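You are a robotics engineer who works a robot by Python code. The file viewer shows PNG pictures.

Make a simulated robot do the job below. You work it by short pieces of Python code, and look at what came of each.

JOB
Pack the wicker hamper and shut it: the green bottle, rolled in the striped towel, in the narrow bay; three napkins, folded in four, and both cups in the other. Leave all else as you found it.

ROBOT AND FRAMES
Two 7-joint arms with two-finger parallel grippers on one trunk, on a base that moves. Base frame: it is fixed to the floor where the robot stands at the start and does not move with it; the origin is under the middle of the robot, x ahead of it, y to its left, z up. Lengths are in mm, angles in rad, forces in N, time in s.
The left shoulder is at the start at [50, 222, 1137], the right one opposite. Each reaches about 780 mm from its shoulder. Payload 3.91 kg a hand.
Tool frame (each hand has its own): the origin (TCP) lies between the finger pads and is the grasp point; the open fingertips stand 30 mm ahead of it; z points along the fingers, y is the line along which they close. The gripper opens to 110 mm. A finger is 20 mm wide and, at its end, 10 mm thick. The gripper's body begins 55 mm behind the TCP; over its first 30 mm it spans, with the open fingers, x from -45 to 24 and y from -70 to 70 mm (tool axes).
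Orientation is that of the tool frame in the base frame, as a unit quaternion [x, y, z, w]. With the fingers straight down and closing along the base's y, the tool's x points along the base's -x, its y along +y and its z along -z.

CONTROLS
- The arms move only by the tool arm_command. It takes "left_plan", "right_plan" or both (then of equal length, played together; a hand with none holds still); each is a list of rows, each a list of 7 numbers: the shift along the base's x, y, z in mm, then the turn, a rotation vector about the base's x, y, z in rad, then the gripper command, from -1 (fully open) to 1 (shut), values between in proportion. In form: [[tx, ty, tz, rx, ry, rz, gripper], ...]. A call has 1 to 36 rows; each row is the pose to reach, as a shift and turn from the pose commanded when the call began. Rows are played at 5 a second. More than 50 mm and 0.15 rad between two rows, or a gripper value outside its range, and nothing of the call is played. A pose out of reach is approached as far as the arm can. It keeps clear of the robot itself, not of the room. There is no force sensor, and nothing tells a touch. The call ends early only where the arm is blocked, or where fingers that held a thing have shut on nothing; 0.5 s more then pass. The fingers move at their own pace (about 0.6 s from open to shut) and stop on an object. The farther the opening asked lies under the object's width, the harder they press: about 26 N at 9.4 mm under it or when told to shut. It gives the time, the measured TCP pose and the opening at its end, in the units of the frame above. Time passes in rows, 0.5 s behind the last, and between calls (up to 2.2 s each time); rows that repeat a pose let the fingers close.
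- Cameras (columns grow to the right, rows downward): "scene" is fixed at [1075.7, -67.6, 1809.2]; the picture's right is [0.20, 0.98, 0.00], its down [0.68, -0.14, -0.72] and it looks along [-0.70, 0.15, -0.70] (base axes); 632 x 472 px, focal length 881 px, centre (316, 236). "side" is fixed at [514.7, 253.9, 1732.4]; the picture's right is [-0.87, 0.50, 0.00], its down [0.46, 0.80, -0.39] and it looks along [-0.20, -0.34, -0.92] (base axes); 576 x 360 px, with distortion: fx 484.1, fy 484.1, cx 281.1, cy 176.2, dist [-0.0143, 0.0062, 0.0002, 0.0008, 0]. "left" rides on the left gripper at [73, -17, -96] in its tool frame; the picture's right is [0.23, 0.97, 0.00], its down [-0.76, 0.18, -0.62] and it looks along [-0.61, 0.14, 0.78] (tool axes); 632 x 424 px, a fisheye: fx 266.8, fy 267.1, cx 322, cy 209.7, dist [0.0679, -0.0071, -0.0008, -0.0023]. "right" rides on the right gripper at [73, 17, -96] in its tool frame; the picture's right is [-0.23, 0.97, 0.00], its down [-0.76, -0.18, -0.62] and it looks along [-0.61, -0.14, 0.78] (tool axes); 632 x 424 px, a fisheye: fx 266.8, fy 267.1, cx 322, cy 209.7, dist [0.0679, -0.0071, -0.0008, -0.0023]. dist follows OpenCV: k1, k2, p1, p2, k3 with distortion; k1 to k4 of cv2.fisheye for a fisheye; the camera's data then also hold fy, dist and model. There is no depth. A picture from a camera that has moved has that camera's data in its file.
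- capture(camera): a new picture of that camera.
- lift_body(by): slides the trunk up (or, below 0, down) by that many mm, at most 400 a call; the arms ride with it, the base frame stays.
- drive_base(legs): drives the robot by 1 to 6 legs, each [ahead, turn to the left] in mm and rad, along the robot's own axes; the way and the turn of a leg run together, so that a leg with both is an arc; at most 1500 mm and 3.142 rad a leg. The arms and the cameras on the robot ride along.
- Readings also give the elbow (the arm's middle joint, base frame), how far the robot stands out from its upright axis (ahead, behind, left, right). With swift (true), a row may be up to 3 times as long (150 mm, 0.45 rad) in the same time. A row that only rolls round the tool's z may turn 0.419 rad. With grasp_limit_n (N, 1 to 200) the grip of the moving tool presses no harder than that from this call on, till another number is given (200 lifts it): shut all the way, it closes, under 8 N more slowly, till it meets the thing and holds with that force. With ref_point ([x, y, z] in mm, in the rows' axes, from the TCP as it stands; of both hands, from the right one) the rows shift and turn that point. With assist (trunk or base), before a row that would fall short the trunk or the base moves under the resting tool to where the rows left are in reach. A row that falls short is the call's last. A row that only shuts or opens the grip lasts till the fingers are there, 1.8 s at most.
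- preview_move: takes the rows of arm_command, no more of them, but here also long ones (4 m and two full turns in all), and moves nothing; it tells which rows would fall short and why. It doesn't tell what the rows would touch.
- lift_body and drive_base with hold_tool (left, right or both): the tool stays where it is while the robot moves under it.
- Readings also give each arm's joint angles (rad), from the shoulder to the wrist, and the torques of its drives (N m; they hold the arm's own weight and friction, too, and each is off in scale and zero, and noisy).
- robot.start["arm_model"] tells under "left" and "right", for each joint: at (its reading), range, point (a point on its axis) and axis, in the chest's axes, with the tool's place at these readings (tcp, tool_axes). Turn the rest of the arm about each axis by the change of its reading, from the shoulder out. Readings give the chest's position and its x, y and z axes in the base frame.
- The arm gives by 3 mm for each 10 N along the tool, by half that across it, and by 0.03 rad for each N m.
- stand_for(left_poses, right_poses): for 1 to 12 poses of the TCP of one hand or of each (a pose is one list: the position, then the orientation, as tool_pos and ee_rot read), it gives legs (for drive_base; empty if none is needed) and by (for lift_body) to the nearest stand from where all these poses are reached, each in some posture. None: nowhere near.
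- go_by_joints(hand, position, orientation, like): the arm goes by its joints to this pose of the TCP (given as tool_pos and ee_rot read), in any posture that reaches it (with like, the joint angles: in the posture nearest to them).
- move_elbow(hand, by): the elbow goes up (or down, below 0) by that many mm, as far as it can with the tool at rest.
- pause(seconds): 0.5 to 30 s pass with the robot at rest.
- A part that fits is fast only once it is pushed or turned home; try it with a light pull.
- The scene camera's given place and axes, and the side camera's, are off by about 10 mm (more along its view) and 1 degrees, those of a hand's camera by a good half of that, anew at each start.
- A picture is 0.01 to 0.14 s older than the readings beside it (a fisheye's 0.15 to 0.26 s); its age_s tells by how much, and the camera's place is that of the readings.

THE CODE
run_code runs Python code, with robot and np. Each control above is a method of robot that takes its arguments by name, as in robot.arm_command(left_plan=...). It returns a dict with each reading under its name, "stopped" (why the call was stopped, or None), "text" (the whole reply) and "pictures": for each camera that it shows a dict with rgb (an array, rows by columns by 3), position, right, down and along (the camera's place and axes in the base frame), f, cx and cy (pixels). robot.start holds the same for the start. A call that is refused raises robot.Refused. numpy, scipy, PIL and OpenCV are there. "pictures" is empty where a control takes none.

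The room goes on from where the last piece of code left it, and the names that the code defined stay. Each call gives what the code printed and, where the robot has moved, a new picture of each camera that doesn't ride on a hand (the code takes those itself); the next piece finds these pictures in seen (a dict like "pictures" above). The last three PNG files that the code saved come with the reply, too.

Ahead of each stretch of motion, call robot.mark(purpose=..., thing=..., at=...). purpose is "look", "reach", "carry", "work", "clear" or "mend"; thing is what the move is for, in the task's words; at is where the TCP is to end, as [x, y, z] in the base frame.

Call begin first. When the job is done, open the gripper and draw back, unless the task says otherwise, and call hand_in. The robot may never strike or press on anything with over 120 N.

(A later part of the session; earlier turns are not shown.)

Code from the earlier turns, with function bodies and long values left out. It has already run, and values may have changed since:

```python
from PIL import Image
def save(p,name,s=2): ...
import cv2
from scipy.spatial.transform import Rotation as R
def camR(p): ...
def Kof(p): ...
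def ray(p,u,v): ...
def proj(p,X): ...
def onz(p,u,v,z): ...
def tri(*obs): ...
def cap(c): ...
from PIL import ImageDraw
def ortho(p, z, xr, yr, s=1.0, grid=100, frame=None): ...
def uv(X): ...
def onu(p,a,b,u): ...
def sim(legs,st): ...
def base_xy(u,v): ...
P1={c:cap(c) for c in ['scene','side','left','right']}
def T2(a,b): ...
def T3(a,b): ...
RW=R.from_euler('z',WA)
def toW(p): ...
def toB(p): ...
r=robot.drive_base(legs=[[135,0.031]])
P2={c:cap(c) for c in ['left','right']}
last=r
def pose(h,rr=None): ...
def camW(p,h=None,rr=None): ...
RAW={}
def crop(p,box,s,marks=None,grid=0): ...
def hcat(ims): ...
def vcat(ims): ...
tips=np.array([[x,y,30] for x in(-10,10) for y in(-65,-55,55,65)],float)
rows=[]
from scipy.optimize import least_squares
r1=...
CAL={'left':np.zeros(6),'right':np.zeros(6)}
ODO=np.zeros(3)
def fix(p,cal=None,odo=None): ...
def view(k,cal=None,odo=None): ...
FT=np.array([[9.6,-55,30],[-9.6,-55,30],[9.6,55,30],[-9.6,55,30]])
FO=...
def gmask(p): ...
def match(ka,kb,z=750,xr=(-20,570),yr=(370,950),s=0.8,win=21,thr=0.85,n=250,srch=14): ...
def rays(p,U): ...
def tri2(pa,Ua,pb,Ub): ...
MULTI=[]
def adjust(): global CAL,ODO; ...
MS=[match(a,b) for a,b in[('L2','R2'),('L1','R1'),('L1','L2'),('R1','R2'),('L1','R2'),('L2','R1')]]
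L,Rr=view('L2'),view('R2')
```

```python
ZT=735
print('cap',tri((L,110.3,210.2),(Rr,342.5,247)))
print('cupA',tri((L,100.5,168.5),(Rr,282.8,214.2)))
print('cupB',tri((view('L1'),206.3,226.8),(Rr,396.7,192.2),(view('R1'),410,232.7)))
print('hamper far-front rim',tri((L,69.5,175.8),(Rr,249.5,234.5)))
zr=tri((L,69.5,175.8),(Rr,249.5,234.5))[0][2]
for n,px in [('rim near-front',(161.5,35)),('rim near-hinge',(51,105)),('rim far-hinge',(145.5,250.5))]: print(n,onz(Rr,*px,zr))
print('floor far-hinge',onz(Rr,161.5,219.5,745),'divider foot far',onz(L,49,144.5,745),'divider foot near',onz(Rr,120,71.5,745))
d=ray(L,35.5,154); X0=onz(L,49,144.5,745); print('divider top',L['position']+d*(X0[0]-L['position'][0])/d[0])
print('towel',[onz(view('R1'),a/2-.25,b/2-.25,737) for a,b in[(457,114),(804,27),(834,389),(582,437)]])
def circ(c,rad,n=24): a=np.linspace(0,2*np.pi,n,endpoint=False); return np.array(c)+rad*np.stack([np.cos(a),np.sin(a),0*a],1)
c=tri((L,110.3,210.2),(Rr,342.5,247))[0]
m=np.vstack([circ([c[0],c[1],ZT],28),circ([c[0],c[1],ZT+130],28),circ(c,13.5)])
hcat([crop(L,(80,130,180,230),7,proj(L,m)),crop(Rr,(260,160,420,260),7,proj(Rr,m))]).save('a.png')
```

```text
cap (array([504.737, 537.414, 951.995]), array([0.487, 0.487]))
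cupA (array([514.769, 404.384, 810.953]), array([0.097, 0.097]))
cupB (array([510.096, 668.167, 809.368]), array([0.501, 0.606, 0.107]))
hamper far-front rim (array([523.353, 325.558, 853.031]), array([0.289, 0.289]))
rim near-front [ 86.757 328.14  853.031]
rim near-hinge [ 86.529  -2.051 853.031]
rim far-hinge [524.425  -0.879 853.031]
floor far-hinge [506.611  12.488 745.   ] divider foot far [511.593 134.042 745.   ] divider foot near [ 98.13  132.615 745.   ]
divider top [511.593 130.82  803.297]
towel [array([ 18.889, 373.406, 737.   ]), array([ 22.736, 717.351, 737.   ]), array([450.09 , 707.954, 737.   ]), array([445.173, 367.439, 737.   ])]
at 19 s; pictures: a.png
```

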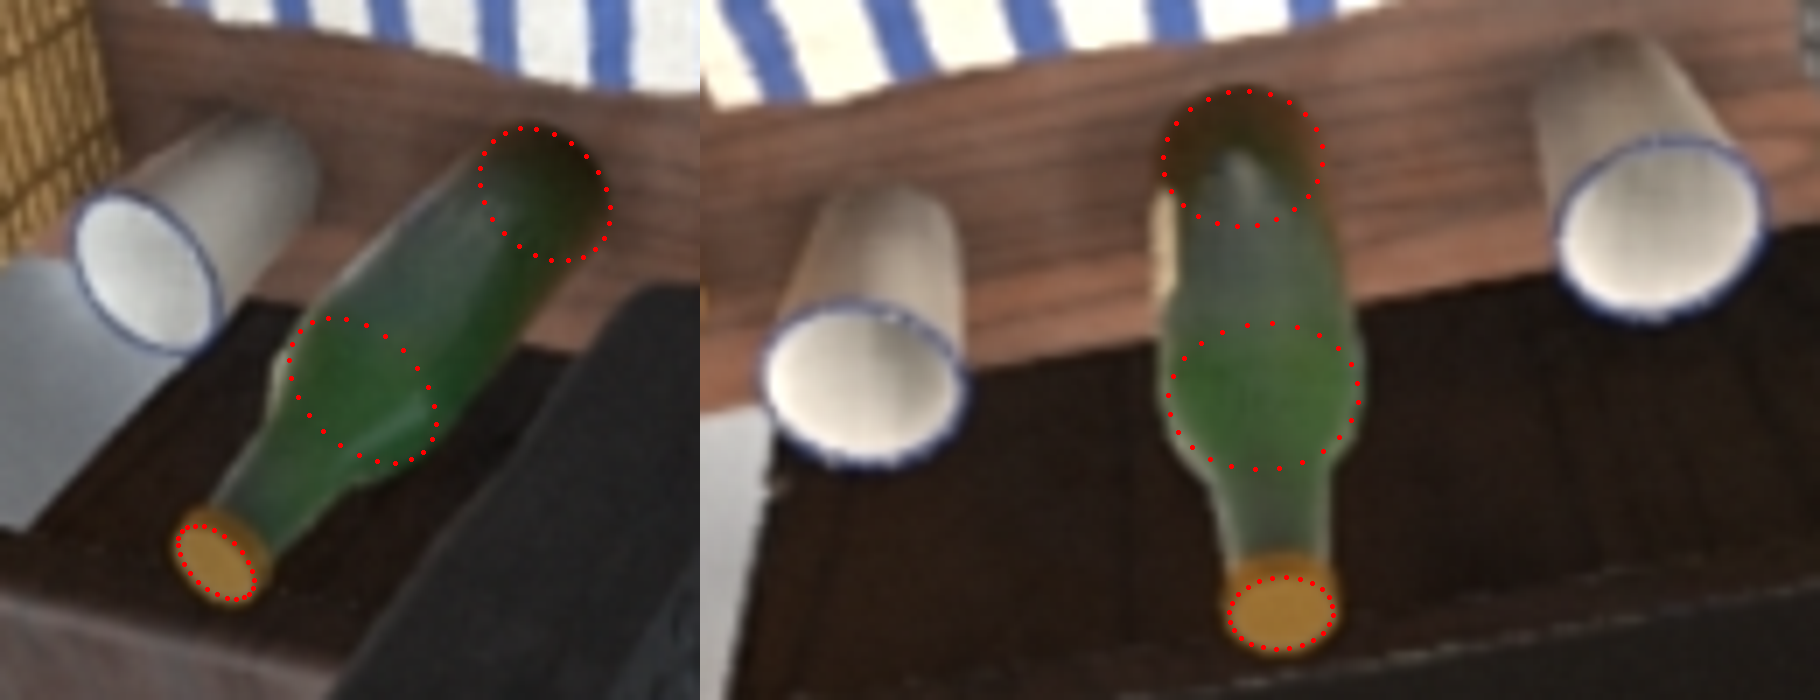

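```python
from scipy.interpolate import PchipInterpolator
from scipy.spatial.transform import Slerp
def ori(z,x):
    z=np.array(z,float); z/=np.linalg.norm(z); x=np.array(x,float); x-=z*(x@z); x/=np.linalg.norm(x); return R.from_matrix(np.stack([x,np.cross(z,x),z],1))
DOWN=ori([0,0,-1],[-1,0,0])
def od(yaw=0,fwd=0,side=0):
    # fingers down, turned by yaw (deg, about Z), then leaned: tips forward (+X) by fwd, tips to the left (+Y) by side
    return R.from_rotvec(np.radians([side,-fwd,0]))*R.from_euler('z',yaw,degrees=True)*DOWN
CMD={h:[*pose(h),110.] for h in('left','right')}
def sample(st,wps,n):
    t=np.r_[0,np.cumsum(n)].astype(float); P=np.array([st[0]]+[w[0] for w in wps],float); Rs=[st[1]]+[w[1] for w in wps]; G=np.array([st[2]]+[w[2] for w in wps],float)
    ts=np.arange(1,t[-1]+1); tp=np.r_[-1,t,t[-1]+1]; pad=lambda A:np.concatenate([A[:1],A,A[-1:]])
    Q=[Rs[0].as_quat()]
    for q in Rs[1:]: q=q.as_quat(); Q.append(q if q@Q[-1]>0 else -q)
    def ip(A):
        from scipy.interpolate import CubicHermiteSpline
        d=PchipInterpolator(tp,pad(A)).derivative()(t); d[0]=.5*(A[1]-A[0])/n[0]; d[-1]=.3*(A[-1]-A[-2])/n[-1]
        return CubicHermiteSpline(t,A,d)(ts)
    return ip(P),R.from_quat(ip(np.array(Q))),np.interp(ts,t,G)
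def plan(W,n=None,v=42,w=0.13):
    K=len(next(iter(W.values()))); n=list(n) if n is not None else [None]*K; auto=[k is None for k in n]
    for i in range(K):
        if auto[i]:
            m=1
            for h,wp in W.items():
                a=wp[i-1] if i else CMD[h]; m=max(m,np.linalg.norm(np.array(wp[i][0])-a[0])/v,(wp[i][1]*a[1].inv()).magnitude()/w)
            n[i]=int(np.ceil(m))
    for it in range(60):
        S={h:sample(CMD[h],wp,n) for h,wp in W.items()}; bad=set(); t=np.cumsum(n)
        for h,(P,Q,G) in S.items():
            dp=np.linalg.norm(np.diff(np.vstack([CMD[h][0],P]),axis=0),axis=1); QQ=R.concatenate([CMD[h][1],Q]); dq=(QQ[1:]*QQ[:-1].inv()).magnitude()
            for j in np.where((dp>49)|(dq>0.147))[0]: bad.add(int(np.searchsorted(t,j+1)))
        if not bad: return S
        for i in bad: n[i]+=1
def rows_of(h,S,a,b,ref=None):
    P,Q,G=S[h]; p0,q0=ref or CMD[h][:2]
    return [[*map(float,RW.apply(P[i]-p0)),*map(float,RW.apply((Q[i]*q0.inv()).as_rotvec())),float(np.clip(1-2*G[i]/110,-1,1))] for i in range(a,b)]
def status(rr=None):
    rr=rr or last
    for h in('left','right'):
        p,q=pose(h,rr); print(h,'at',p.round(1),'err',(p-CMD[h][0]).round(1),'rot err',round((q*CMD[h][1].inv()).magnitude(),3),'open',rr[h+'_opening'],'q',np.round(rr[h+'_joint angles'],2),'elbow',toW(rr[h+'_elbow']).round())
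    print('t',rr['time'],'chest',toW(rr['chest position']).round(1),{k:v for k,v in rr.items() if k not in KEYS and v is not None})
KEYS=set(r.keys())-{'stopped','cut short'}
def play(S,quiet=False,**kw):
    global last
    N=len(next(iter(S.values()))[0]); parts=int(np.ceil(N/36)); e=np.linspace(0,N,parts+1).round().astype(int)
    for a,b in zip(e[:-1],e[1:]):
        last=robot.arm_command(**{h+'_plan':rows_of(h,S,a,b) for h in S},**kw); bad=bool(last['stopped'])
        for h in S:
            CMD[h]=[S[h][0][b-1].copy(),S[h][1][int(b-1)],S[h][2][b-1]]
            if np.linalg.norm(pose(h)[0]-CMD[h][0])>12: bad=True
        if bad:
            print('!!',last['text']); status(); raise RuntimeError('stopped or off')
    if not quiet: status()
def move(n=None,v=42,w=0.13,quiet=False,kw={},**W): play(plan(W,n,v,w),quiet,**kw)
def preview(**W):
    o={}
    for h,wp in W.items():
        S={h:(np.array([w[0] for w in wp],float),R.concatenate([w[1] for w in wp]),np.array([w[2] for w in wp]))}; o[h+'_plan']=rows_of(h,S,0,len(wp))
    print(robot.preview_move(**o)['text'])
def mark(purpose,thing,at): robot.mark(purpose=purpose,thing=thing,at=[float(x) for x in toB(at)])
def shot(h,name=None):
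    rr=robot.capture(camera=h); p=camW(rr['pictures'][h],h,rr if h+'_tool_pos' in rr else None)
    if name: RAW[name]=p
    return fix(p)
BOT=np.array([504,537.5,ZT])
GB=od(0,68); zb=GB.apply([0,0,1]); gp=BOT+[-6,0,85]
a_t=GB.inv().apply([0,0,1])
LAY=od(-90,0,22); print(LAY.apply(a_t),LAY.apply([1,0,0]))
preview(right=[(gp-zb*110+[0,0,20],GB,110),(gp,GB,110),(gp+[-30,0,60],GB,0),([190,564,850],LAY,0),([190,564,775],LAY,0)])
```

```text
[ 0. -1. -0.] [-0.     0.927  0.375]
right hand would fall short: row 1, 2, 3 (row 1: joint 3, 5 at its end (1 is at the shoulder); short by 14.0 mm and 0.052 rad; another posture of the arm reaches the last pose; with assist the robot looks for a place from which the rows are in reach)
at 19 s; pictures: scene, side
```

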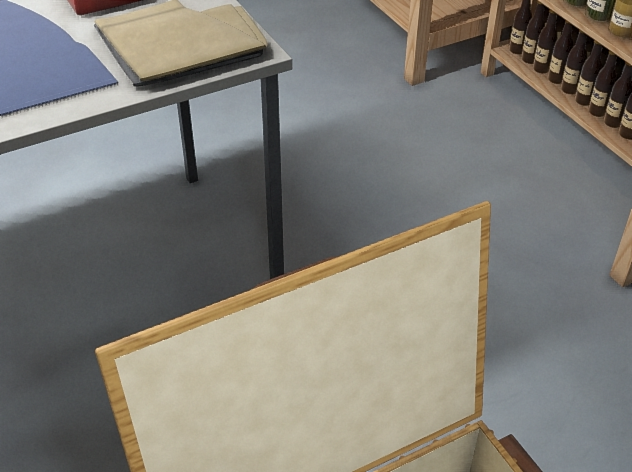

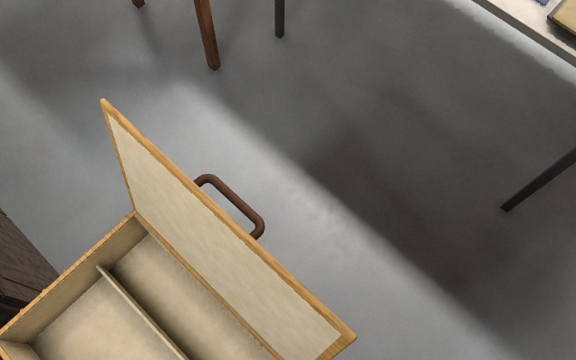

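```python
AM=robot.start['arm_model']
def rod(a,t):
    K=np.array([[0,-a[2],a[1]],[a[2],0,-a[0]],[-a[1],a[0],0]]); return np.eye(3)+np.sin(t)*K+(1-np.cos(t))*K@K
def chestW():
    return toW(last['chest position']),RW.inv().as_matrix()@np.array(last['chest axes']).T
AX={h:np.array(AM[h]['axis'])/np.linalg.norm(AM[h]['axis'],axis=1)[:,None] for h in AM}; PT={h:np.array(AM[h]['point']) for h in AM}; LIM={h:np.array(AM[h]['range']) for h in AM}
def fk(h,q,dz=0):
    t,M=chestW(); t=t+[0,0,dz]; pts=[];axs=[]
    for i in range(7):
        pts.append(t+M@PT[h][i]); axs.append(M@AX[h][i]); Ri=rod(AX[h][i],q[i]-AM[h]['at'][i]); t=t+M@(PT[h][i]-Ri@PT[h][i]); M=M@Ri
    return t+M@AM[h]['tcp'],M@np.array(AM[h]['tool_axes']).T,np.array(pts),np.array(axs)
def ik(h,p,Q,q0,dz=0,it=60,cen=0.15):
    q=np.array(q0,float); lo,hi=LIM[h].T; Qm=Q.as_matrix(); mid=(lo+hi)/2
    for k in range(it):
        x,M,pts,axs=fk(h,q,dz); e=np.r_[(p-x)/300,R.from_matrix(Qm@M.T).as_rotvec()]
        J=np.vstack([np.cross(axs,x-pts).T/300,axs.T]); Ji=J.T@np.linalg.inv(J@J.T+1e-3*np.eye(6))
        g=-((q-mid)/((hi-lo)/2))**7*cen*(k<it-12)
        dq=Ji@e+(np.eye(7)-np.linalg.pinv(J)@J)@g; dq*=min(1,.3/max(abs(dq).max(),1e-9)); q=np.clip(q+dq,lo+.02,hi-.02)
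    return q,np.linalg.norm(e)*300
for h in AM: print(fk(h,last[h+'_joint angles'])[0],pose(h)[0])
rng=np.random.default_rng(0)
def allik(h,p,Q,dz=0,N=24):
    out=[]
    for i in range(N):
        lo,hi=LIM[h].T; q,e=ik(h,np.array(p,float),Q,lo+(hi-lo)*rng.random(7),dz,90)
        if e<2 and not any(abs(q-o).max()<.5 for o in out): out.append(q)
    for q in out: print('   ',q.round(2),'margin',np.minimum(q-LIM[h][:,0],LIM[h][:,1]-q).min().round(2),'elbow',fk(h,q,dz)[2][3].round())
for n,h,p,Q in [('grasp','right',gp,GB),('pre','right',gp-zb*110,GB),('lay','right',[190,564,775],LAY),('pinch','right',[50,425,765],od(-90)),('pinchL','left',[50,655,765],od(-90)),('pinchL2','left',[50,655,765],od(90)),('napL','left',[20,900,765],od(0)),('grasp L','left',gp,GB)]:
    print(n); allik(h,p,Q)
```

```text
[ 210.272  901.135 1208.231] [ 210.366  901.327 1208.3  ]
[ 225.967  557.166 1188.51 ] [ 225.661  557.507 1188.5  ]
grasp
    [ 0.48 -0.25 -0.    1.14 -0.46 -0.47  0.26] margin 0.15 elbow [ 36. 500. 891.]
    [ 0.6   0.11 -0.62  1.14  2.71  0.64 -2.2 ] margin 0.15 elbow [ 66. 405. 901.]
    [ 1.03  0.35 -1.52  1.14 -0.19 -0.81  1.66] margin 0.75 elbow [132. 344. 991.]
pre
    [ 1.01  0.58 -1.55  1.74 -0.18 -1.17  1.63] margin 0.78 elbow [106. 280. 998.]
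    [ 0.23  0.05 -0.42  1.74 -0.42 -0.86  0.58] margin 0.45 elbow [-30. 418. 851.]
    [ 0.46  0.38 -0.82  1.74  2.78  1.02 -2.1 ] margin 0.08 elbow [ 24. 330. 890.]
lay
    [ 1.08  0.76 -1.63  1.94 -1.92  0.97 -0.37] margin 0.57 elbow [  87.  234. 1028.]
    [ 0.7   0.72 -1.17  1.94  1.09 -1.24  2.64] margin 0.37 elbow [ 44. 244. 961.]
    [ 0.2   0.3  -0.48  1.94  0.71 -1.73  2.26] margin 0.28 elbow [-40. 345. 859.]
    [ 0.64  0.7  -1.1   1.94 -2.07  1.28 -0.53] margin 0.57 elbow [ 37. 248. 951.]
pinch
    [ 0.92  1.17 -1.76  2.41 -2.36  1.28 -0.16] margin 0.1 elbow [  -8.  159. 1051.]
    [-0.43  0.11 -0.05  2.41  0.09 -1.98  1.71] margin 0.03 elbow [-220.  390.  859.]
    [ 1.6   0.94 -2.53  2.41  0.78 -0.99 -2.98] margin 0.02 elbow [  72.  193. 1125.]
pinchL
    [-0.3  -0.24 -0.7   2.09 -0.41 -1.97 -1.11] margin 0.03 elbow [-190.  784.  859.]
    [ 1.41  0.1  -2.15  2.09 -2.04  1.16 -2.58] margin 0.42 elbow [ 172.  885. 1078.]
    [ 1.12  0.25 -1.9   2.09  0.97 -1.44  0.38] margin 0.42 elbow [ 141.  925. 1003.]
pinchL2
    [-0.35 -0.3  -0.67  2.09 -0.48 -1.94  1.97] margin 0.07 elbow [-200.  769.  867.]
    [ 1.35  0.14 -2.1   2.09  1.08 -1.22 -2.62] margin 0.38 elbow [ 168.  896. 1062.]
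    [-0.42 -0.38 -0.62  2.09  2.57  1.89 -1.27] margin 0.02 elbow [-214.  747.  881.]
    [ 1.09  0.25 -1.87  2.09 -2.19  1.47  0.36] margin 0.42 elbow [136. 927. 995.]
napL
    [-0.56  0.28  0.03  2.47  0.27 -1.89  0.2 ] margin 0.04 elbow [-255.  950.  884.]
    [ 0.63  1.33 -1.54  2.47 -2.44  1.24 -1.86] margin 0.04 elbow [ -68. 1153. 1063.]
    [-0.    1.26 -0.86  2.47 -2.46  1.36 -2.01] margin 0.04 elbow [-109. 1147. 1030.]
    [ 0.75  1.32 -1.67  2.47  0.7  -1.22  1.31] margin 0.04 elbow [ -61. 1153. 1068.]
    [-0.21  1.18 -0.63  2.47  0.67 -1.43  1.05] margin 0.04 elbow [-132. 1139. 1011.]
grasp L
at 19 s; pictures: none, as the robot has not moved
```

```python
def track(h,S,q0=None,dz=0,show=False,step=1):
    q=np.array(q0 if q0 is not None else last[h+'_joint angles']); worst=0; mm=9; Qs=[]
    for i in range(0,len(S[h][0]),step):
        q,e=ik(h,S[h][0][i],S[h][1][i],q,dz,20,0.03); worst=max(worst,e); m=np.minimum(q-LIM[h][:,0],LIM[h][:,1]-q); mm=min(mm,m.min()); Qs.append(q)
        if show: print(i,S[h][0][i].round(),q.round(2),round(e,1),fk(h,q,dz)[2][3].round())
    return round(worst,1),round(mm,2),np.array(Qs)
for al in(22,30):
  for yaw in(-30,15,25,35,45):
    GB=R.from_euler('z',yaw,degrees=True)*od(0,90-al); zb=GB.apply([0,0,1]); gp=BOT+[0,0,92]-zb*8
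    wp=[(gp-zb*90+[0,0,10],GB,110),(gp,GB,110),(gp+[-30,0,60],GB,0),([190,564,850],od(-90,0,al),0),([190,564,775],od(-90,0,al),0)]
    w,m,Qs=track('right',plan({'right':wp})); print(al,yaw,w,m,Qs.min(0).round(2),Qs.max(0).round(2)); preview(right=wp)
```

```text
22 -30 0.0 0.2 [ 1.15 -0.11 -2.36  0.78 -2.52  0.92 -2.01] [ 2.35  0.81 -1.65  2.08 -0.94  1.65 -0.3 ]
every row is in reach
22 15 131.6 0.02 [ 0.42  0.11 -2.09  1.21 -2.84  0.5  -2.98] [ 2.34  0.8  -0.37  2.17 -0.95  1.63 -0.37]
right hand would fall short: row 1, 2, 3, 4 (row 1: joint 5 at its end (1 is at the shoulder); short by 54.0 mm and 0.175 rad; another posture of the arm reaches the last pose; with assist the robot looks for a place from which the rows are in reach)
22 25 35.8 0.02 [ 0.48  0.44 -2.02  1.16 -2.84  0.29 -2.59] [ 2.34  0.93 -0.69  2.16 -0.94  1.71 -0.46]
every row is in reach
22 35 0.0 0.03 [ 0.56  0.49 -1.98  1.06 -2.83 -0.01 -2.43] [ 2.34  1.   -0.85  2.12 -0.94  1.68 -0.46]
every row is in reach
22 45 0.0 0.23 [ 0.61  0.43 -2.1   0.91 -2.64 -0.36 -2.55] [ 2.33  1.02 -0.93  2.13 -0.93  1.64 -0.44]
every row is in reach
30 -30 0.0 0.26 [ 1.1  -0.06 -2.31  0.82 -2.4   0.78 -2.01] [ 2.34  0.88 -1.63  2.08 -0.94  1.65 -0.42]
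every row is in reach
30 15 38.3 0.02 [ 0.7   0.46 -2.08  1.21 -2.84  0.54 -2.05] [ 2.34  0.83 -1.12  2.09 -0.95  1.63 -0.49]
right hand would fall short: row 1, 2, 3 (row 1: joint 5 at its end (1 is at the shoulder); short by 10.0 mm and 0.035 rad; another posture of the arm reaches the last pose; with assist the robot looks for a place from which the rows are in reach)
30 25 2.4 0.02 [ 0.71  0.49 -2.02  1.16 -2.84  0.31 -2.09] [ 2.33  0.86 -1.13  2.08 -0.95  1.63 -0.48]
every row is in reach
30 35 0.0 0.28 [ 0.75  0.48 -1.97  1.07 -2.58  0.03 -2.31] [ 2.33  0.93 -1.18  2.08 -0.94  1.64 -0.48]
every row is in reach
30 45 293.8 0.02 [ 0.8   0.4  -1.98  0.94 -2.39  0.13 -2.98] [ 2.33  0.97 -0.92  2.08 -0.94  1.64 -0.47]
every row is in reach
at 19 s; pictures: scene, side
```

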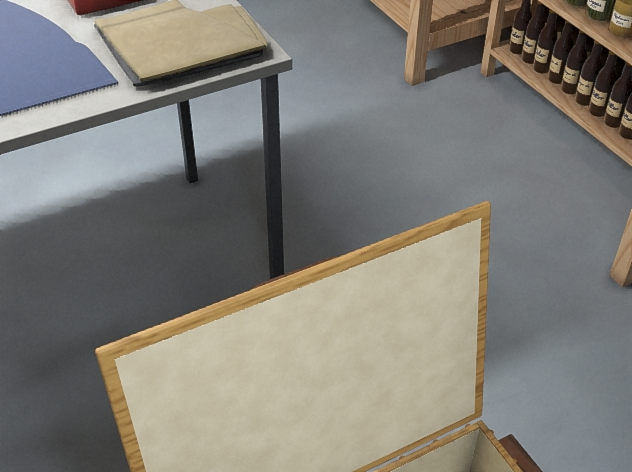

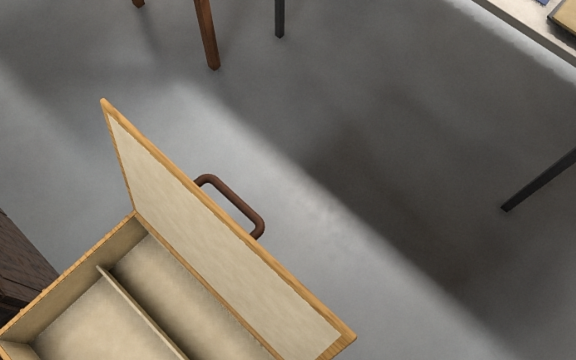

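```python
AL=25
GB=R.from_euler('z',-20,degrees=True)*od(0,90-AL); zb=GB.apply([0,0,1]); gp=BOT+[0,0,90]-zb*8; LAY=od(-90,0,AL)
wp=[(gp-zb*90+[0,0,10],GB,100),(gp,GB,100),(gp+[-30,0,60],GB,0),([190,560,850],LAY,0),([190,560,775],LAY,0)]
w,m,Qs=track('right',plan({'right':wp})); print(w,m,Qs.min(0).round(2),Qs.max(0).round(2)); preview(right=wp)
assert w<1 and m>0.08
mark('reach','the green bottle',gp)
move(right=[wp[0]])
p=shot('right','R3')
m=np.vstack([circ(BOT,30),circ(BOT+[0,0,130],30),circ([515,404,810],33.5),circ([510,668,810],33.5)])
crop(p,(0,0,632,424),2,proj(p,m)).save('a.png')
```

```text
0.0 0.22 [ 1.14  0.02 -2.35  0.99 -2.62  0.86 -2.02] [ 2.34  0.85 -1.65  2.08 -0.94  1.64 -0.36]
every row is in reach
left at [ 210.5  901.3 1208.6] err [ 0.1 -0.   0.3] rot err 0.0 open 109.8 q [-0.42  2.37  0.89  1.67  2.33 -1.74  0.69] elbow [ -19. 1066. 1336.]
right at [420.8 568.3 876.1] err [ 0.2  0.4 -0.3] rot err 0.003 open 101.1 q [ 1.68  0.03 -2.38  1.46 -2.52  1.32 -0.83] elbow [ 182.  431. 1154.]
t 21.3 chest [-167.4  645.9 1135.8] {"right joints allow a turn about the tool's z of": [4.189, -2.269]}
at 21 s; pictures: scene, side, a.png
```

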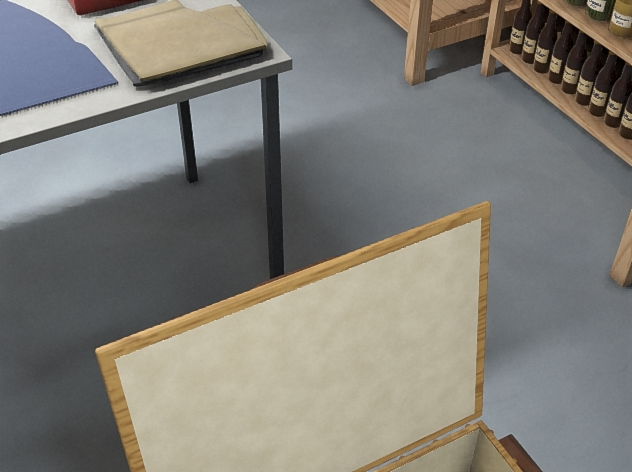

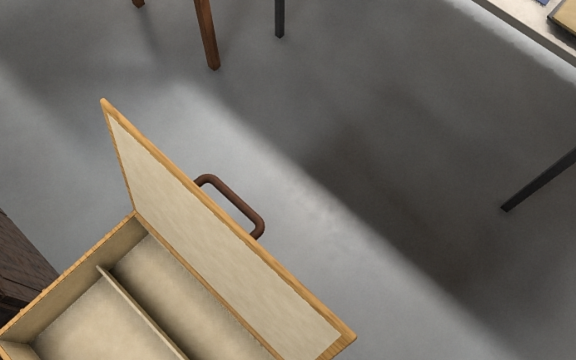

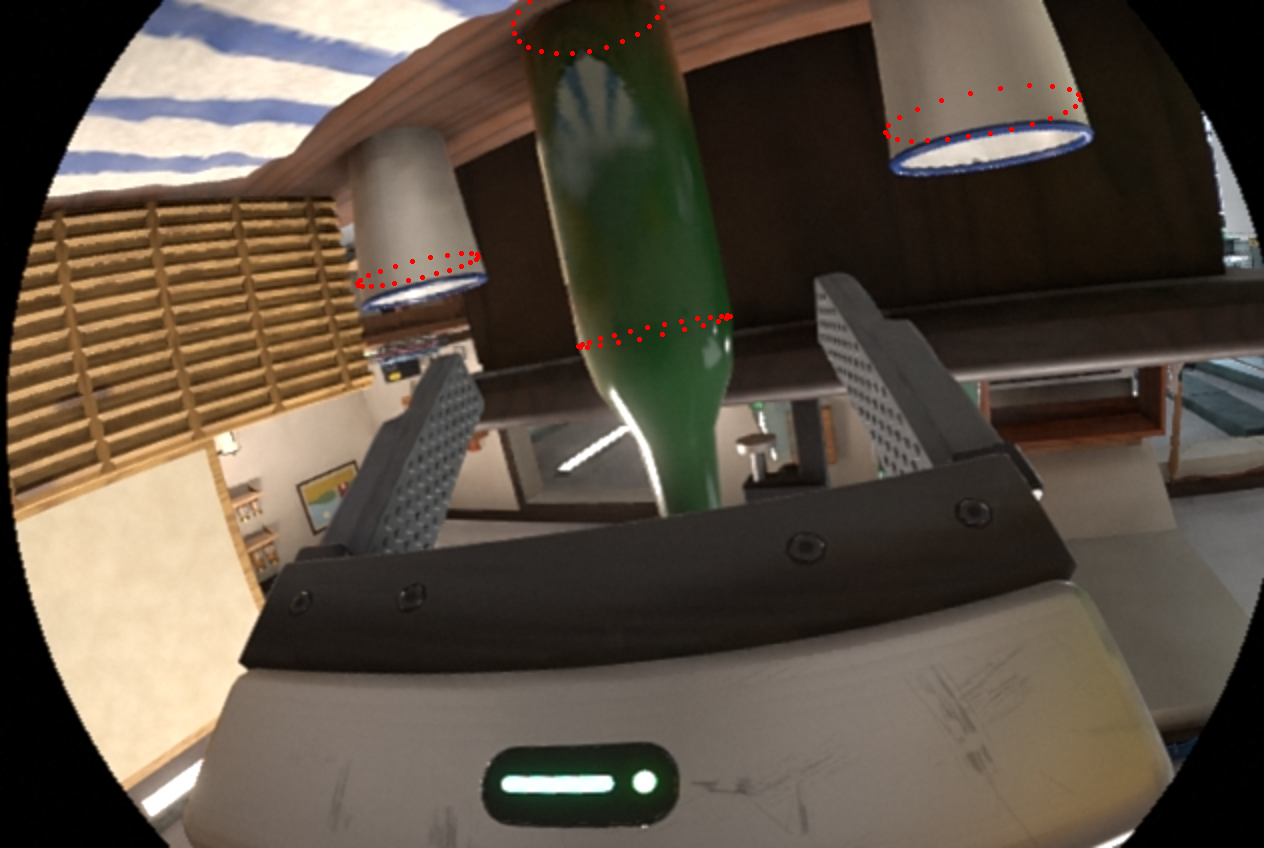

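```python
h2=lambda k,a,b:(k,a/2-.25,b/2-.25)
MULTI=[[('L2',100.5,168.5),('R2',282.8,214.2),h2('R3',424,293.5),h2('R1',621.5,507.5),h2('L1',243.5,427)],
       [h2('L1',413,454),('R2',396.7,192.2),h2('R1',820.5,466),h2('R3',991,149)],
       [('L2',110.3,210.2),('R2',342.5,247)],
       [('L2',69.5,175.8),('R2',249.5,234.5),h2('R3',370,386)],
       [h2('R2',524,351),h2('R1',582,437),h2('L1',236,352),h2('R3',247,176)]]
adjust()
for obs in MULTI:
    V=[(view(k),u,v) for k,u,v in obs]; X,e=tri(*V); print(X,e)
for M in MS:
    X,e=tri2(view(M[0][0]),np.array([m[1] for m in M]),view(M[0][2]),np.array([m[3] for m in M])); t=(X[:,1]<725)&(X[:,0]<450)
    print(M[0][0],M[0][2],'err',np.median(abs(e)),'towel z',np.percentile(X[t,2],[20,50,80]) if t.any() else None,t.sum())
p=view('R3'); vcat([crop(p,(100,0,380,170),5,None,10)]).save('a.png')
```

```text
{'left': array([ 1.994, -4.143,  1.957, -0.005, -0.003,  0.005]), 'right': array([ 0.368,  1.17 , -2.043, -0.002,  0.009, -0.003])} [ 1.191 -0.909  0.   ] rms 0.6981636175245383 458 fingers [-0.117 -0.209  0.434 -0.347 -0.151  0.03   0.173  1.284 -0.049 -0.331
  0.792  0.275 -0.086  0.608 -0.603 -0.485]
[510.013 410.397 824.083] [0.39  1.276 0.703 0.373 1.066]
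[505.56  668.386 821.33 ] [1.215 1.111 0.157 0.747]
[502.762 538.785 958.149] [0.869 0.869]
[516.473 333.827 866.695] [1.108 0.562 0.606]
[443.58  369.505 746.543] [1.942 2.354 1.697 1.313]
L2 R2 err 0.23744478996670784 towel z [745.395 746.996 747.983] 11
L1 R1 err 0.1190562134257833 towel z [745.756 748.318 750.459] 17
L1 L2 err 0.18252309563588526 towel z [747.254 750.363 751.52 ] 4
R1 R2 err 0.20563804615893064 towel z [744.715 746.731 748.466] 15
L1 R2 err 0.2801825122577252 towel z [747.485 751.172 753.152] 4
L2 R1 err 0.2462834232572129 towel z [746.144 747.585 748.088] 11
at 21 s; pictures: a.png
```

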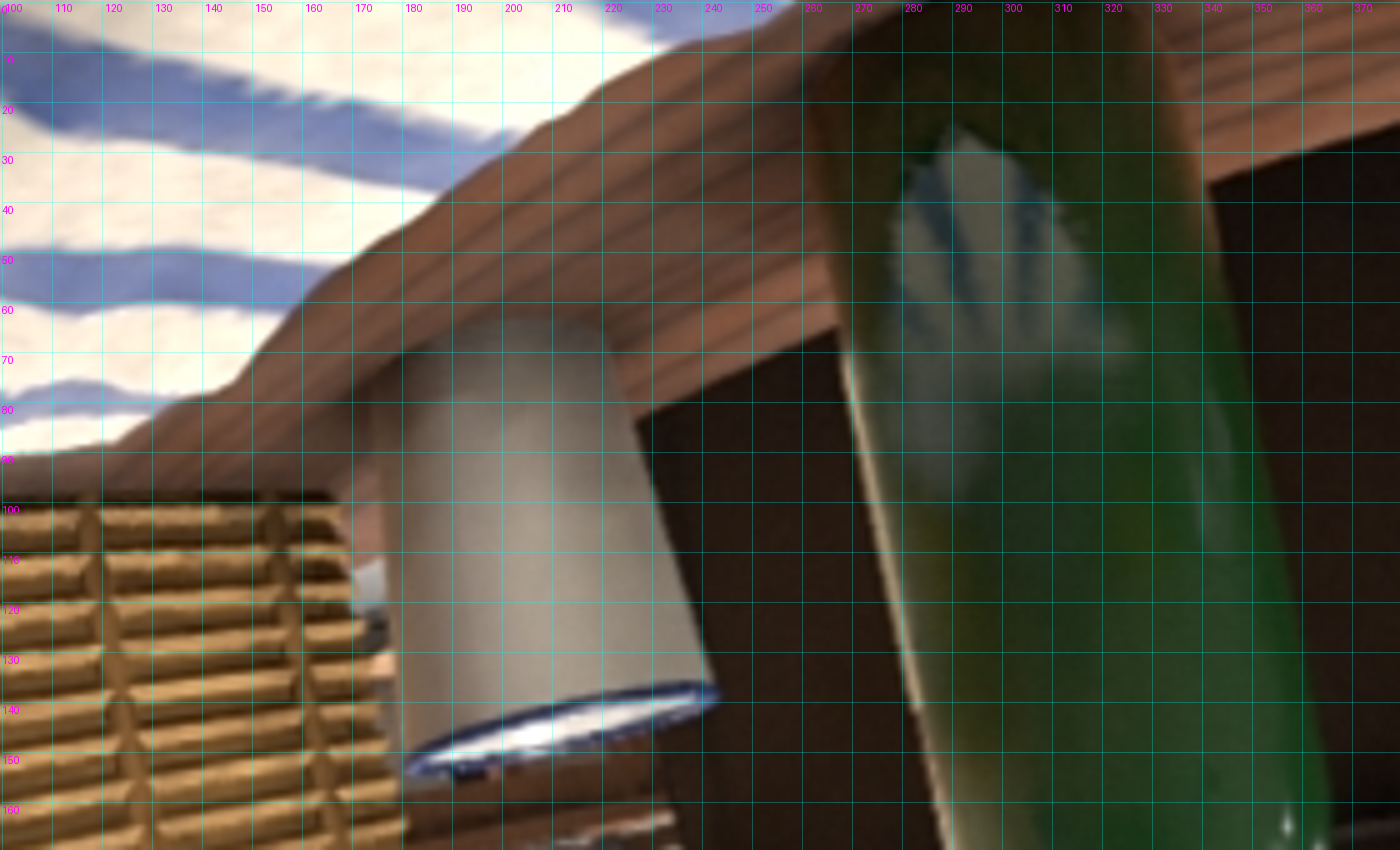

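```python
ZT=745.
BOT=np.array([502,539,ZT]); gp=BOT+[0,0,88]-zb*8
mark('reach','the green bottle',gp)
move(right=[(gp,GB,100),(gp,GB,0)],n=[5,1],quiet=True)
print(last['right_opening'])
p=shot('right'); a=crop(p,(0,0,632,424),1)
assert 52<last['right_opening']<66
mark('carry','the green bottle',[190,558,786])
mid=Slerp([0,1],R.concatenate([GB,LAY]))
move(right=[(gp+[-15,0,35],GB,0),([340,550,900],mid(.5),0),([195,558,840],LAY,0),([190,558,800],LAY,0)],n=[2,None,None,3])
p=shot('right'); l=shot('left')
vcat([a,hcat([crop(p,(0,0,632,424),1),crop(l,(0,0,632,424),1)])]).save('a.png')
```

```text
60.4
left at [ 210.8  901.3 1208.4] err [ 0.4 -0.   0.1] rot err 0.0 open 109.8 q [-0.42  2.38  0.89  1.66  2.33 -1.75  0.68] elbow [ -19. 1065. 1334.]
right at [189.8 558.1 799.9] err [-0.2  0.1 -0.1] rot err 0.007 open 60.4 q [ 1.33  0.81 -1.87  2.01 -1.78  0.82 -0.36] elbow [  98.  224. 1075.]
t 28.9 chest [-167.2  645.8 1132.6] {"right joints allow a turn about the tool's z of": [3.491, -2.618]}
at 29 s; pictures: scene, side, a.png
```

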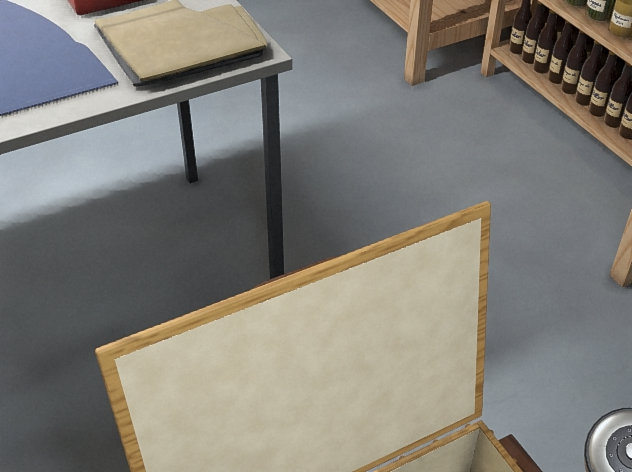

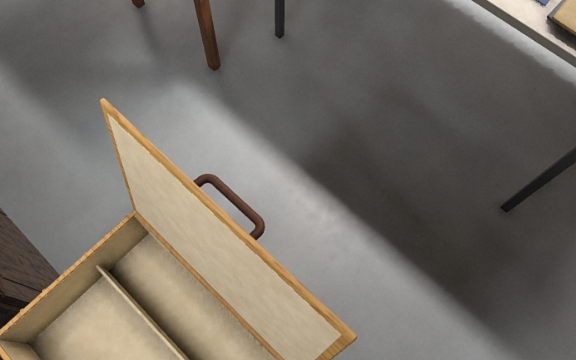

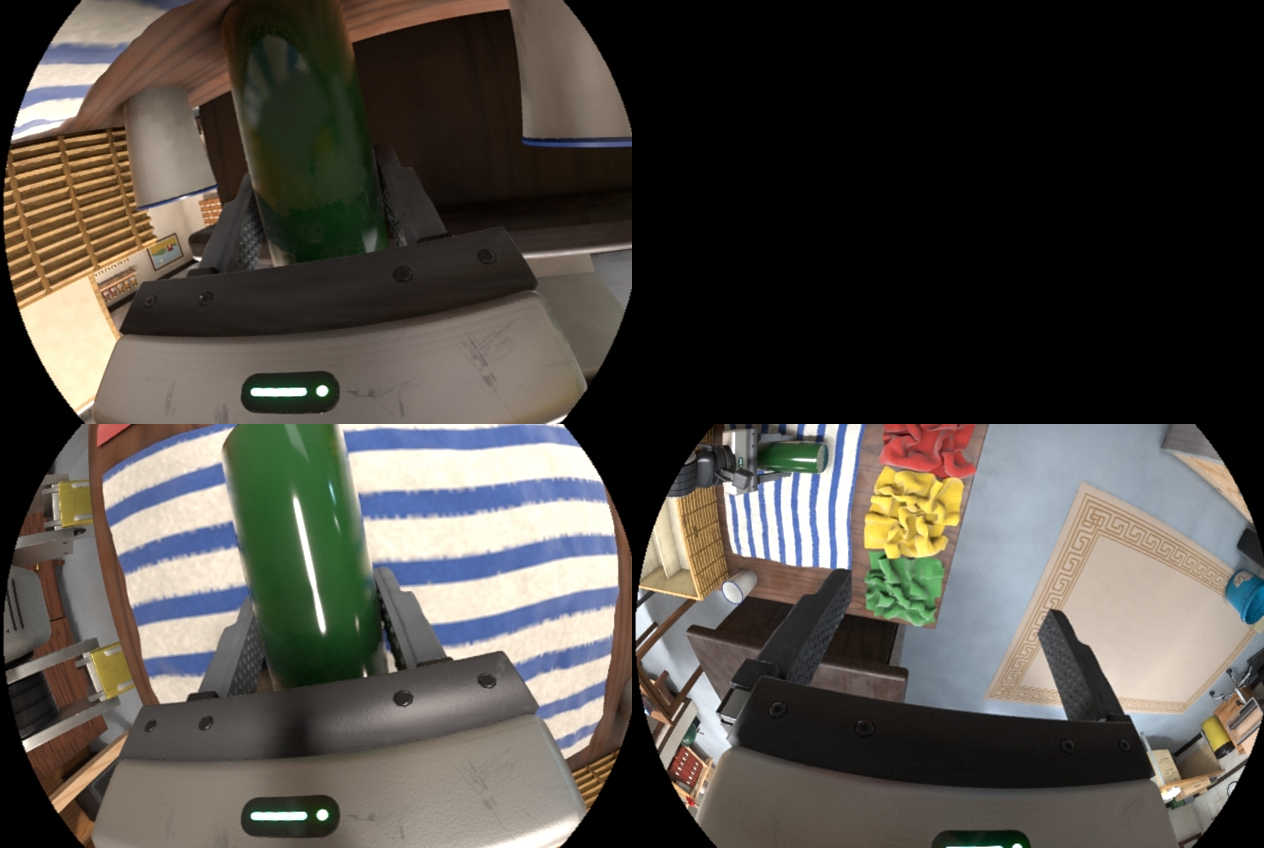

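```python
p=shot('right','R4'); l=shot('left','L4')
vcat([hcat([ortho(p,747,(-30,520),(340,760),1.3,50),ortho(view('R1'),747,(-30,520),(340,760),1.3,50),ortho(l,747,(-30,520),(340,760),1.3,50)])]).save('a.png')
for yaw in(-90,0,90):
    wp=[([100,700,900],od(yaw),45),([50,655,777],od(yaw),45),([230,655,830],od(yaw),0)]
    w,m,Qs=track('left',plan({'left':wp})); print(yaw,w,m,Qs[-1].round(2)); preview(left=wp)
```

```text
-90 284.6 0.02 [-1.13  2.55  0.98  1.85  1.66 -0.95 -0.04]
left hand would fall short: row 1, 2, 3 (row 1: joint 1, 2 at its end (1 is at the shoulder); short by 76.0 mm and 0.297 rad; another posture of the arm reaches the last pose; with assist the robot looks for a place from which the rows are in reach)
0 284.6 0.02 [-1.13  2.55  0.98  1.85  1.66 -0.95  1.53]
left hand would fall short: row 1, 2, 3 (row 1: joint 1, 2 at its end (1 is at the shoulder); short by 76.0 mm and 0.0 rad; another posture of the arm reaches the last pose; with assist the robot looks for a place from which the rows are in reach)
90 312.2 0.02 [-1.13  2.55  0.97  1.85  1.65 -0.96  2.98]
left hand would fall short: row 1, 2, 3 (row 1: joint 1, 2 at its end (1 is at the shoulder); short by 76.0 mm and 0.297 rad; another posture of the arm reaches the last pose; with assist the robot looks for a place from which the rows are in reach)
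at 29 s; pictures: scene, side, a.png
```

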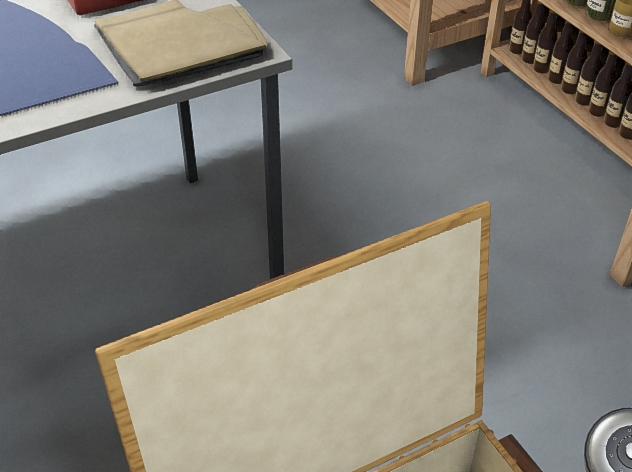

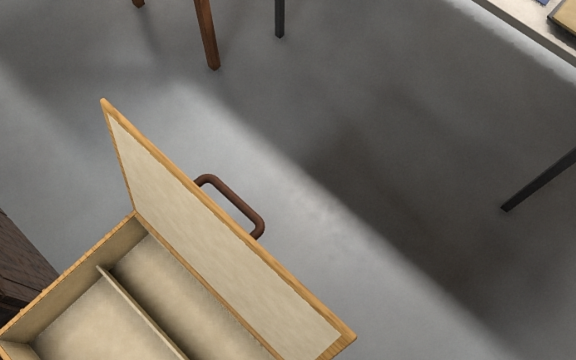

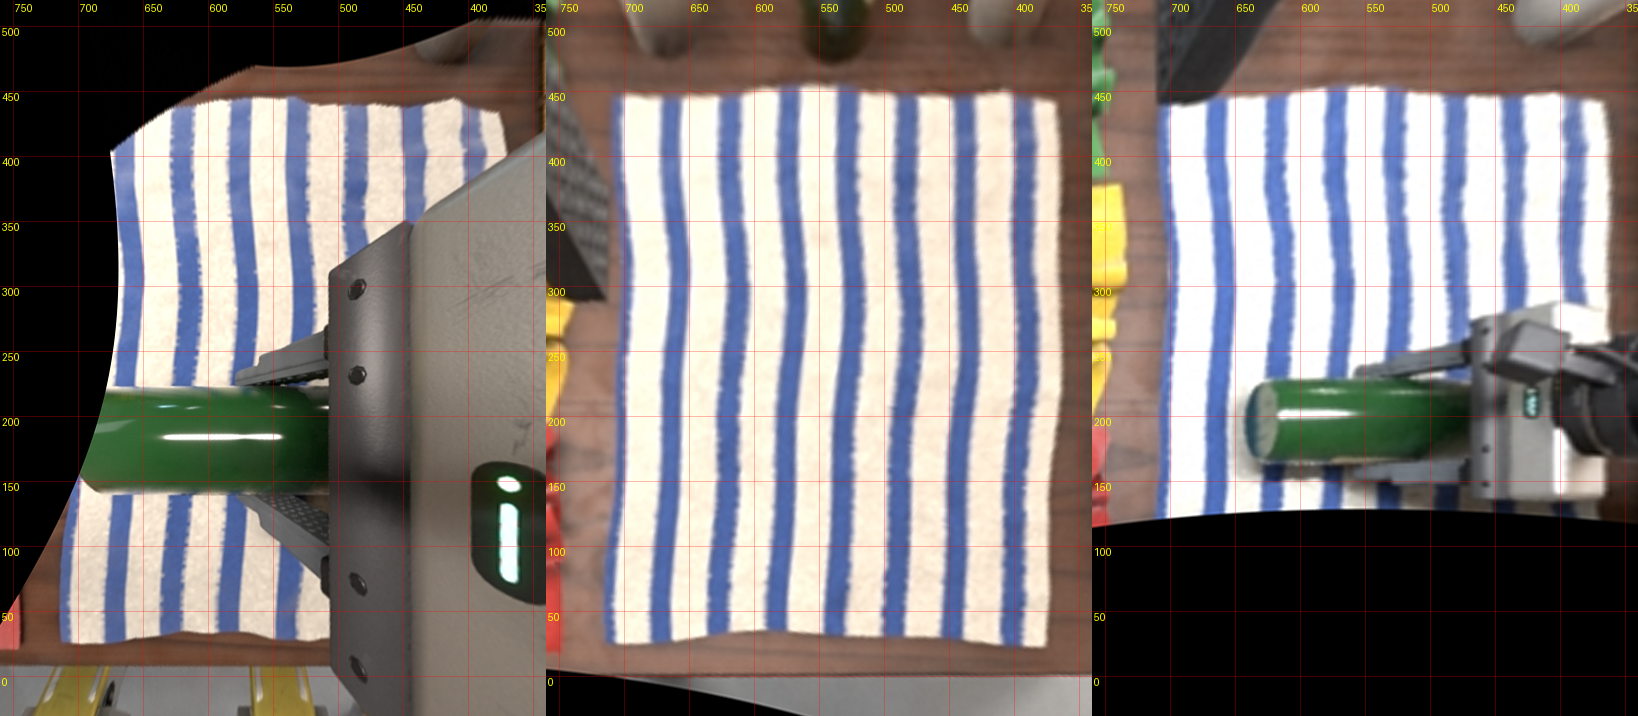

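```python
def report():
    for M in MS:
        if not M: continue
        X,e=tri2(view(M[0][0]),np.array([m[1] for m in M]),view(M[0][2]),np.array([m[3] for m in M])); t=(X[:,1]<725)&(X[:,0]<470)
        print(M[0][0],M[0][2],len(M),'err',np.median(abs(e)).round(2),'towel z',np.percentile(X[t,2],[20,50,80]) if t.any() else None,t.sum())
def edge_only(M):
    return [m for m in M if not 60<onz(view(m[0]),*m[1],744)[0]<415]
for b in('R1','R2','L1','L2'):
    MS.append(edge_only(match('R4',b,744,(-40,520),(330,760),thr=0.88)))
adjust(); report()
for obs in MULTI:
    V=[(view(k),u,v) for k,u,v in obs]; X,e=tri(*V); print(X,e)
hcat([ortho(view(k),743,(-30,520),(340,760),1.3,50) for k in('R4','R1','L1')]).save('a.png')
```

```text
{'left': array([ 1.378, -3.746,  1.668, -0.003,  0.   ,  0.007]), 'right': array([ 0.191,  1.918, -2.714,  0.003,  0.01 , -0.002])} [ 1.023 -0.609 -0.001] rms 0.725003328088235 497 fingers [ 0.064 -0.077  0.554 -0.196 -0.437 -0.218 -0.039  1.031  0.304 -0.145
  1.058  0.421 -0.769  0.662 -1.191 -0.547]
L2 R2 47 err 0.23 towel z [742.684 743.719 744.44 ] 11
L1 R1 63 err 0.16 towel z [745.087 746.022 748.238] 17
L1 L2 132 err 0.17 towel z [744.398 746.17  747.211] 4
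R1 R2 76 err 0.18 towel z [742.782 743.961 745.526] 16
L1 R2 39 err 0.26 towel z [744.906 746.829 748.597] 4
L2 R1 34 err 0.21 towel z [743.72  744.373 744.702] 11
R4 R1 14 err 0.19 towel z [741.95  744.414 745.658] 14
R4 R2 7 err 0.16 towel z [741.748 742.89  743.905] 7
R4 L1 11 err 0.26 towel z [742.443 745.052 746.175] 11
R4 L2 7 err 0.29 towel z [741.788 742.249 743.304] 7
[508.422 411.756 822.447] [1.109 1.613 1.788 1.101 1.603]
[503.739 669.381 820.854] [2.008 0.957 0.415 1.483]
[502.852 539.214 955.849] [0.501 0.501]
[515.135 335.381 865.152] [1.762 1.387 0.804]
[441.83  370.866 745.119] [2.282 1.804 1.018 1.794]
at 29 s; pictures: a.png
```

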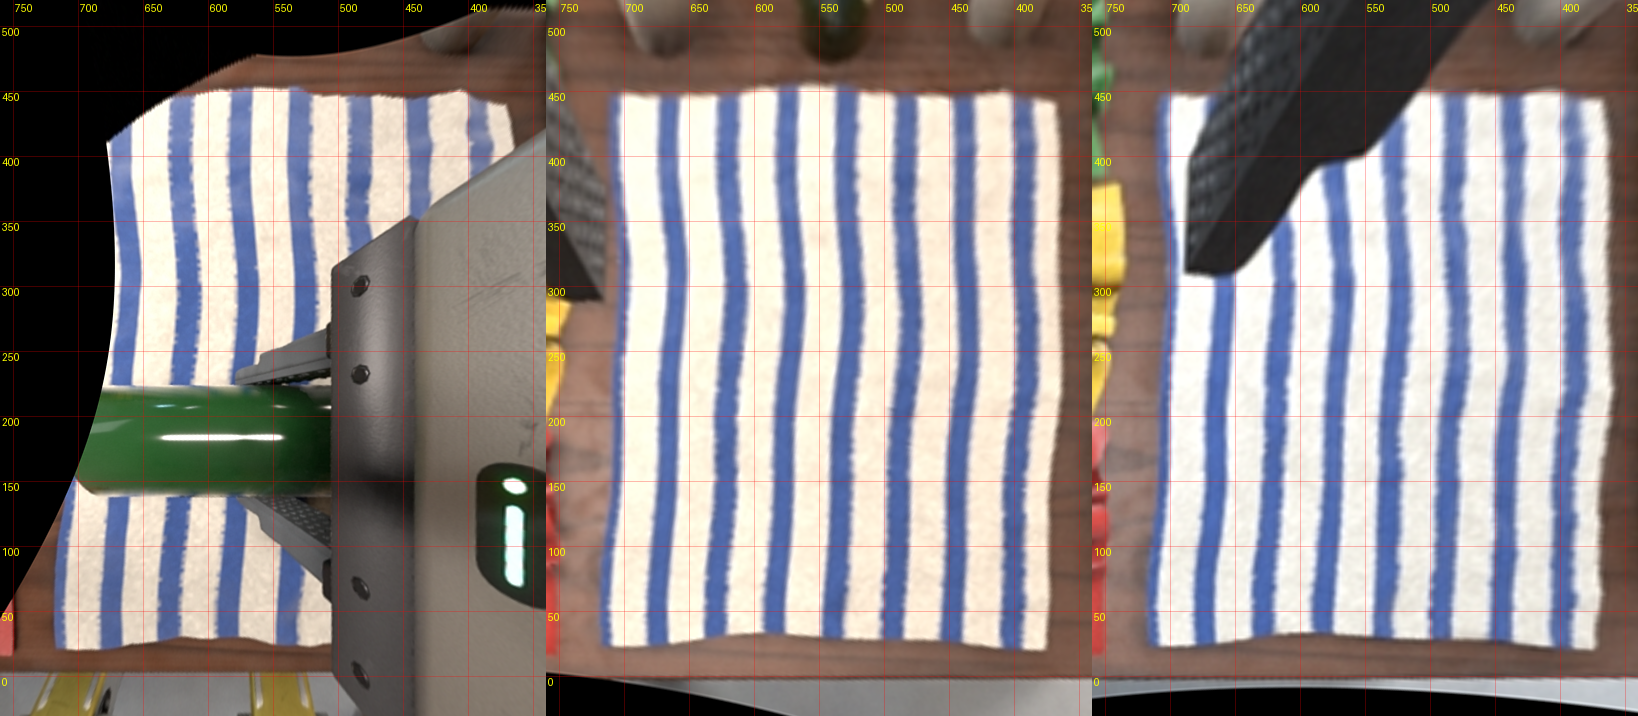

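```python
move(right=[([190,558,781],LAY,0)],n=[3])
print(last['right_joint torques'])
mark('clear','the green bottle',[150,520,860])
move(right=[([190,558,781],LAY,64),([190,558,781],LAY,85),([185,540,850],od(-90,0,20),85),([55,435,840],od(-90),40)],n=[1,1,3,5])
p=shot('right'); l=shot('left')
hcat([crop(p,(0,0,632,424),1),ortho(l,774,(100,520),(340,760),1.3,50)]).save('a.png')
```

```text
left at [ 210.8  901.3 1208.4] err [ 0.4 -0.   0.1] rot err 0.0 open 109.8 q [-0.42  2.38  0.89  1.66  2.33 -1.75  0.68] elbow [ -19. 1065. 1334.]
right at [189.9 558.2 780.6] err [-0.1  0.2 -0.4] rot err 0.007 open 60.4 q [ 1.29  0.79 -1.88  1.97 -1.81  0.78 -0.37] elbow [ 100.  228. 1065.]
t 29.8 chest [-167.1  645.9 1132.6] {"right joints allow a turn about the tool's z of": [3.491, -2.618]}
[16.23, 0.66, 4.96, 3.92, -0.09, -0.74, 0.12]
!! time: 32.3
left_tool_pos: [1370.6, 434.3, 1208.5]
left_ee_rot: [0.579, 0.815, 0.0, 0.001]
left_opening: 109.8
left_joint angles: [-0.414, 2.375, 0.89, 1.658, 2.33, -1.751, 0.682]
left_joint torques: [8.2, 4.59, 4.54, -3.41, -0.02, 0.05, 0.03]
left_elbow: [1453.0, 704.0, 1333.0]
right_tool_pos: [902.7, 416.6, 841.8]
right_ee_rot: [0.987, 0.16, 0.026, -0.006]
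right_opening: 49.4
right_joint angles: [1.487, 1.105, -1.99, 2.512, -1.993, 1.265, -0.094]
right_joint torques: [9.55, -0.18, 2.4, 2.53, -0.13, -0.1, 0.1]
right_elbow: [619.0, 367.0, 1111.0]
right hand out of reach, approached as far as the arm can: row 9 (row 9: joint 4 at its end (1 is at the shoulder); short by 7.0 mm and 0.017 rad)
right joints allow a turn about the tool's z of: [3.142, -2.967]
trunk travel left (down, up): [-375.0, 108.0]
robot x, y, heading: [1008.2, 711.5, -1.24]
stands out: [430.0, 290.0, 490.0, 540.0]
chest position: [1008.5, 711.6, 1131.8]
chest axes: [[0.3258, -0.9454, -0.0001], [0.9454, 0.3258, 0.0], [0.0001, -0.0001, 1.0]]
left at [ 210.6  901.4 1208.5] err [0.2 0.  0.2] rot err 0.0 open 109.8 q [-0.41  2.38  0.89  1.66  2.33 -1.75  0.68] elbow [ -19. 1065. 1333.]
right at [ 78.9 452.  841.8] err [23.9 17.   1.8] rot err 0.053 open 49.4 q [ 1.49  1.1  -1.99  2.51 -1.99  1.26 -0.09] elbow [  36.  167. 1111.]
t 32.3 chest [-167.3  646.  1131.8] {'right hand out of reach, approached as far as the arm can': 'row 9 (row 9: joint 4 at its end (1 is at the shoulder); short by 7.0 mm and 0.017 rad)', "right joints allow a turn about the tool's z of": [3.142, -2.967]}
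Traceback (most recent call last):
  File "code22", line 5, in <module>
    move(right=[([190,558,781],LAY,64),([190,558,781],LAY,85),([185,540,850],od(-90,0,20),85),([55,435,840],od(-90),40)],n=[1,1,3,5])
    ~~~~^^^^^^^^^^^^^^^^^^^^^^^^^^^^^^^^^^^^^^^^^^^^^^^^^^^^^^^^^^^^^^^^^^^^^^^^^^^^^^^^^^^^^^^^^^^^^^^^^^^^^^^^^^^^^^^^^^^^^^^^^^^^^
  File "code14", line 56, in move
    def move(n=None,v=42,w=0.13,quiet=False,kw={},**W): play(plan(W,n,v,w),quiet,**kw)
                                                        ~~~~^^^^^^^^^^^^^^^^^^^^^^^^^^
  File "code14", line 54, in play
    print('!!',last['text']); status(); raise RuntimeError('stopped or off')
                                        ^^^^^^^^^^^^^^^^^^^^^^^^^^^^^^^^^^^^
RuntimeError: stopped or off
at 32 s; pictures: scene, side
```

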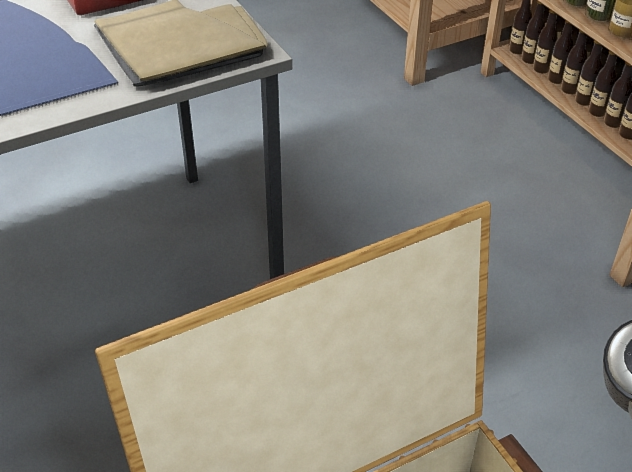

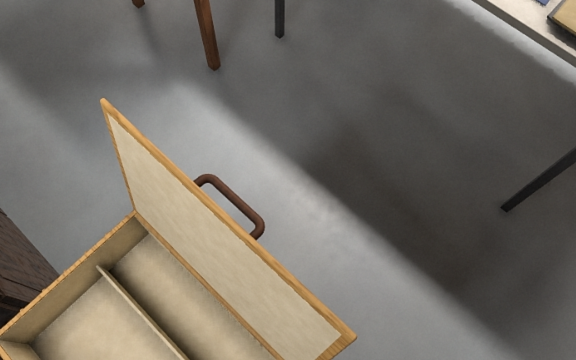

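```python
def resync(h): CMD[h]=[*pose(h),CMD[h][2]]
resync('right'); CMD['right'][2]=49.
def pv(S):
    N=len(next(iter(S.values()))[0]); idx=np.unique(np.linspace(0,N-1,min(N,36)).round().astype(int))
    t=robot.preview_move(**{h+'_plan':[rows_of(h,S,i,i+1)[0] for i in idx] for h in S})['text']; return t
def move(n=None,v=42,w=0.13,quiet=False,kw={},force=False,**W):
    S=plan(W,n,v,w); t=pv(S)
    if 'every row is in reach' not in t and not force: print(t); raise RuntimeError('not in reach')
    play(S,quiet,**kw)
l=shot('left'); a=ortho(l,774,(100,520),(340,760),1.3,50)
tgt=np.array([110,690,930.]); Q=od(-90)
q,e=ik('left',tgt,Q,[1.3,0.3,-1.9,2.1,1.0,-1.35,0.4]); print(q,e)
mark('reach','the striped towel',[48,655,773])
last=robot.go_by_joints(hand='left',position=list(toB(tgt)),orientation=list((RW*Q).as_quat()),like=list(q))
CMD['left']=[tgt,Q,110.]; status()
p=shot('right','R5'); l=shot('left','L5')
hcat([a,ortho(l,743,(-30,520),(340,760),1.3,50)]).save('a.png')
hcat([crop(l,(0,0,632,424),1),crop(p,(0,0,632,424),1)]).save('b.png')
```

```text
[ 1.695  0.408 -1.726  2.241  1.595 -1.418  0.242] 3.411410930812302e-13
Traceback (most recent call last):
  File "code23", line 15, in <module>
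    last=robot.go_by_joints(hand='left',position=list(toB(tgt)),orientation=list((RW*Q).as_quat()),like=list(q))
Refused: it found no way there; nothing moved
at 32 s; pictures: scene, side
```

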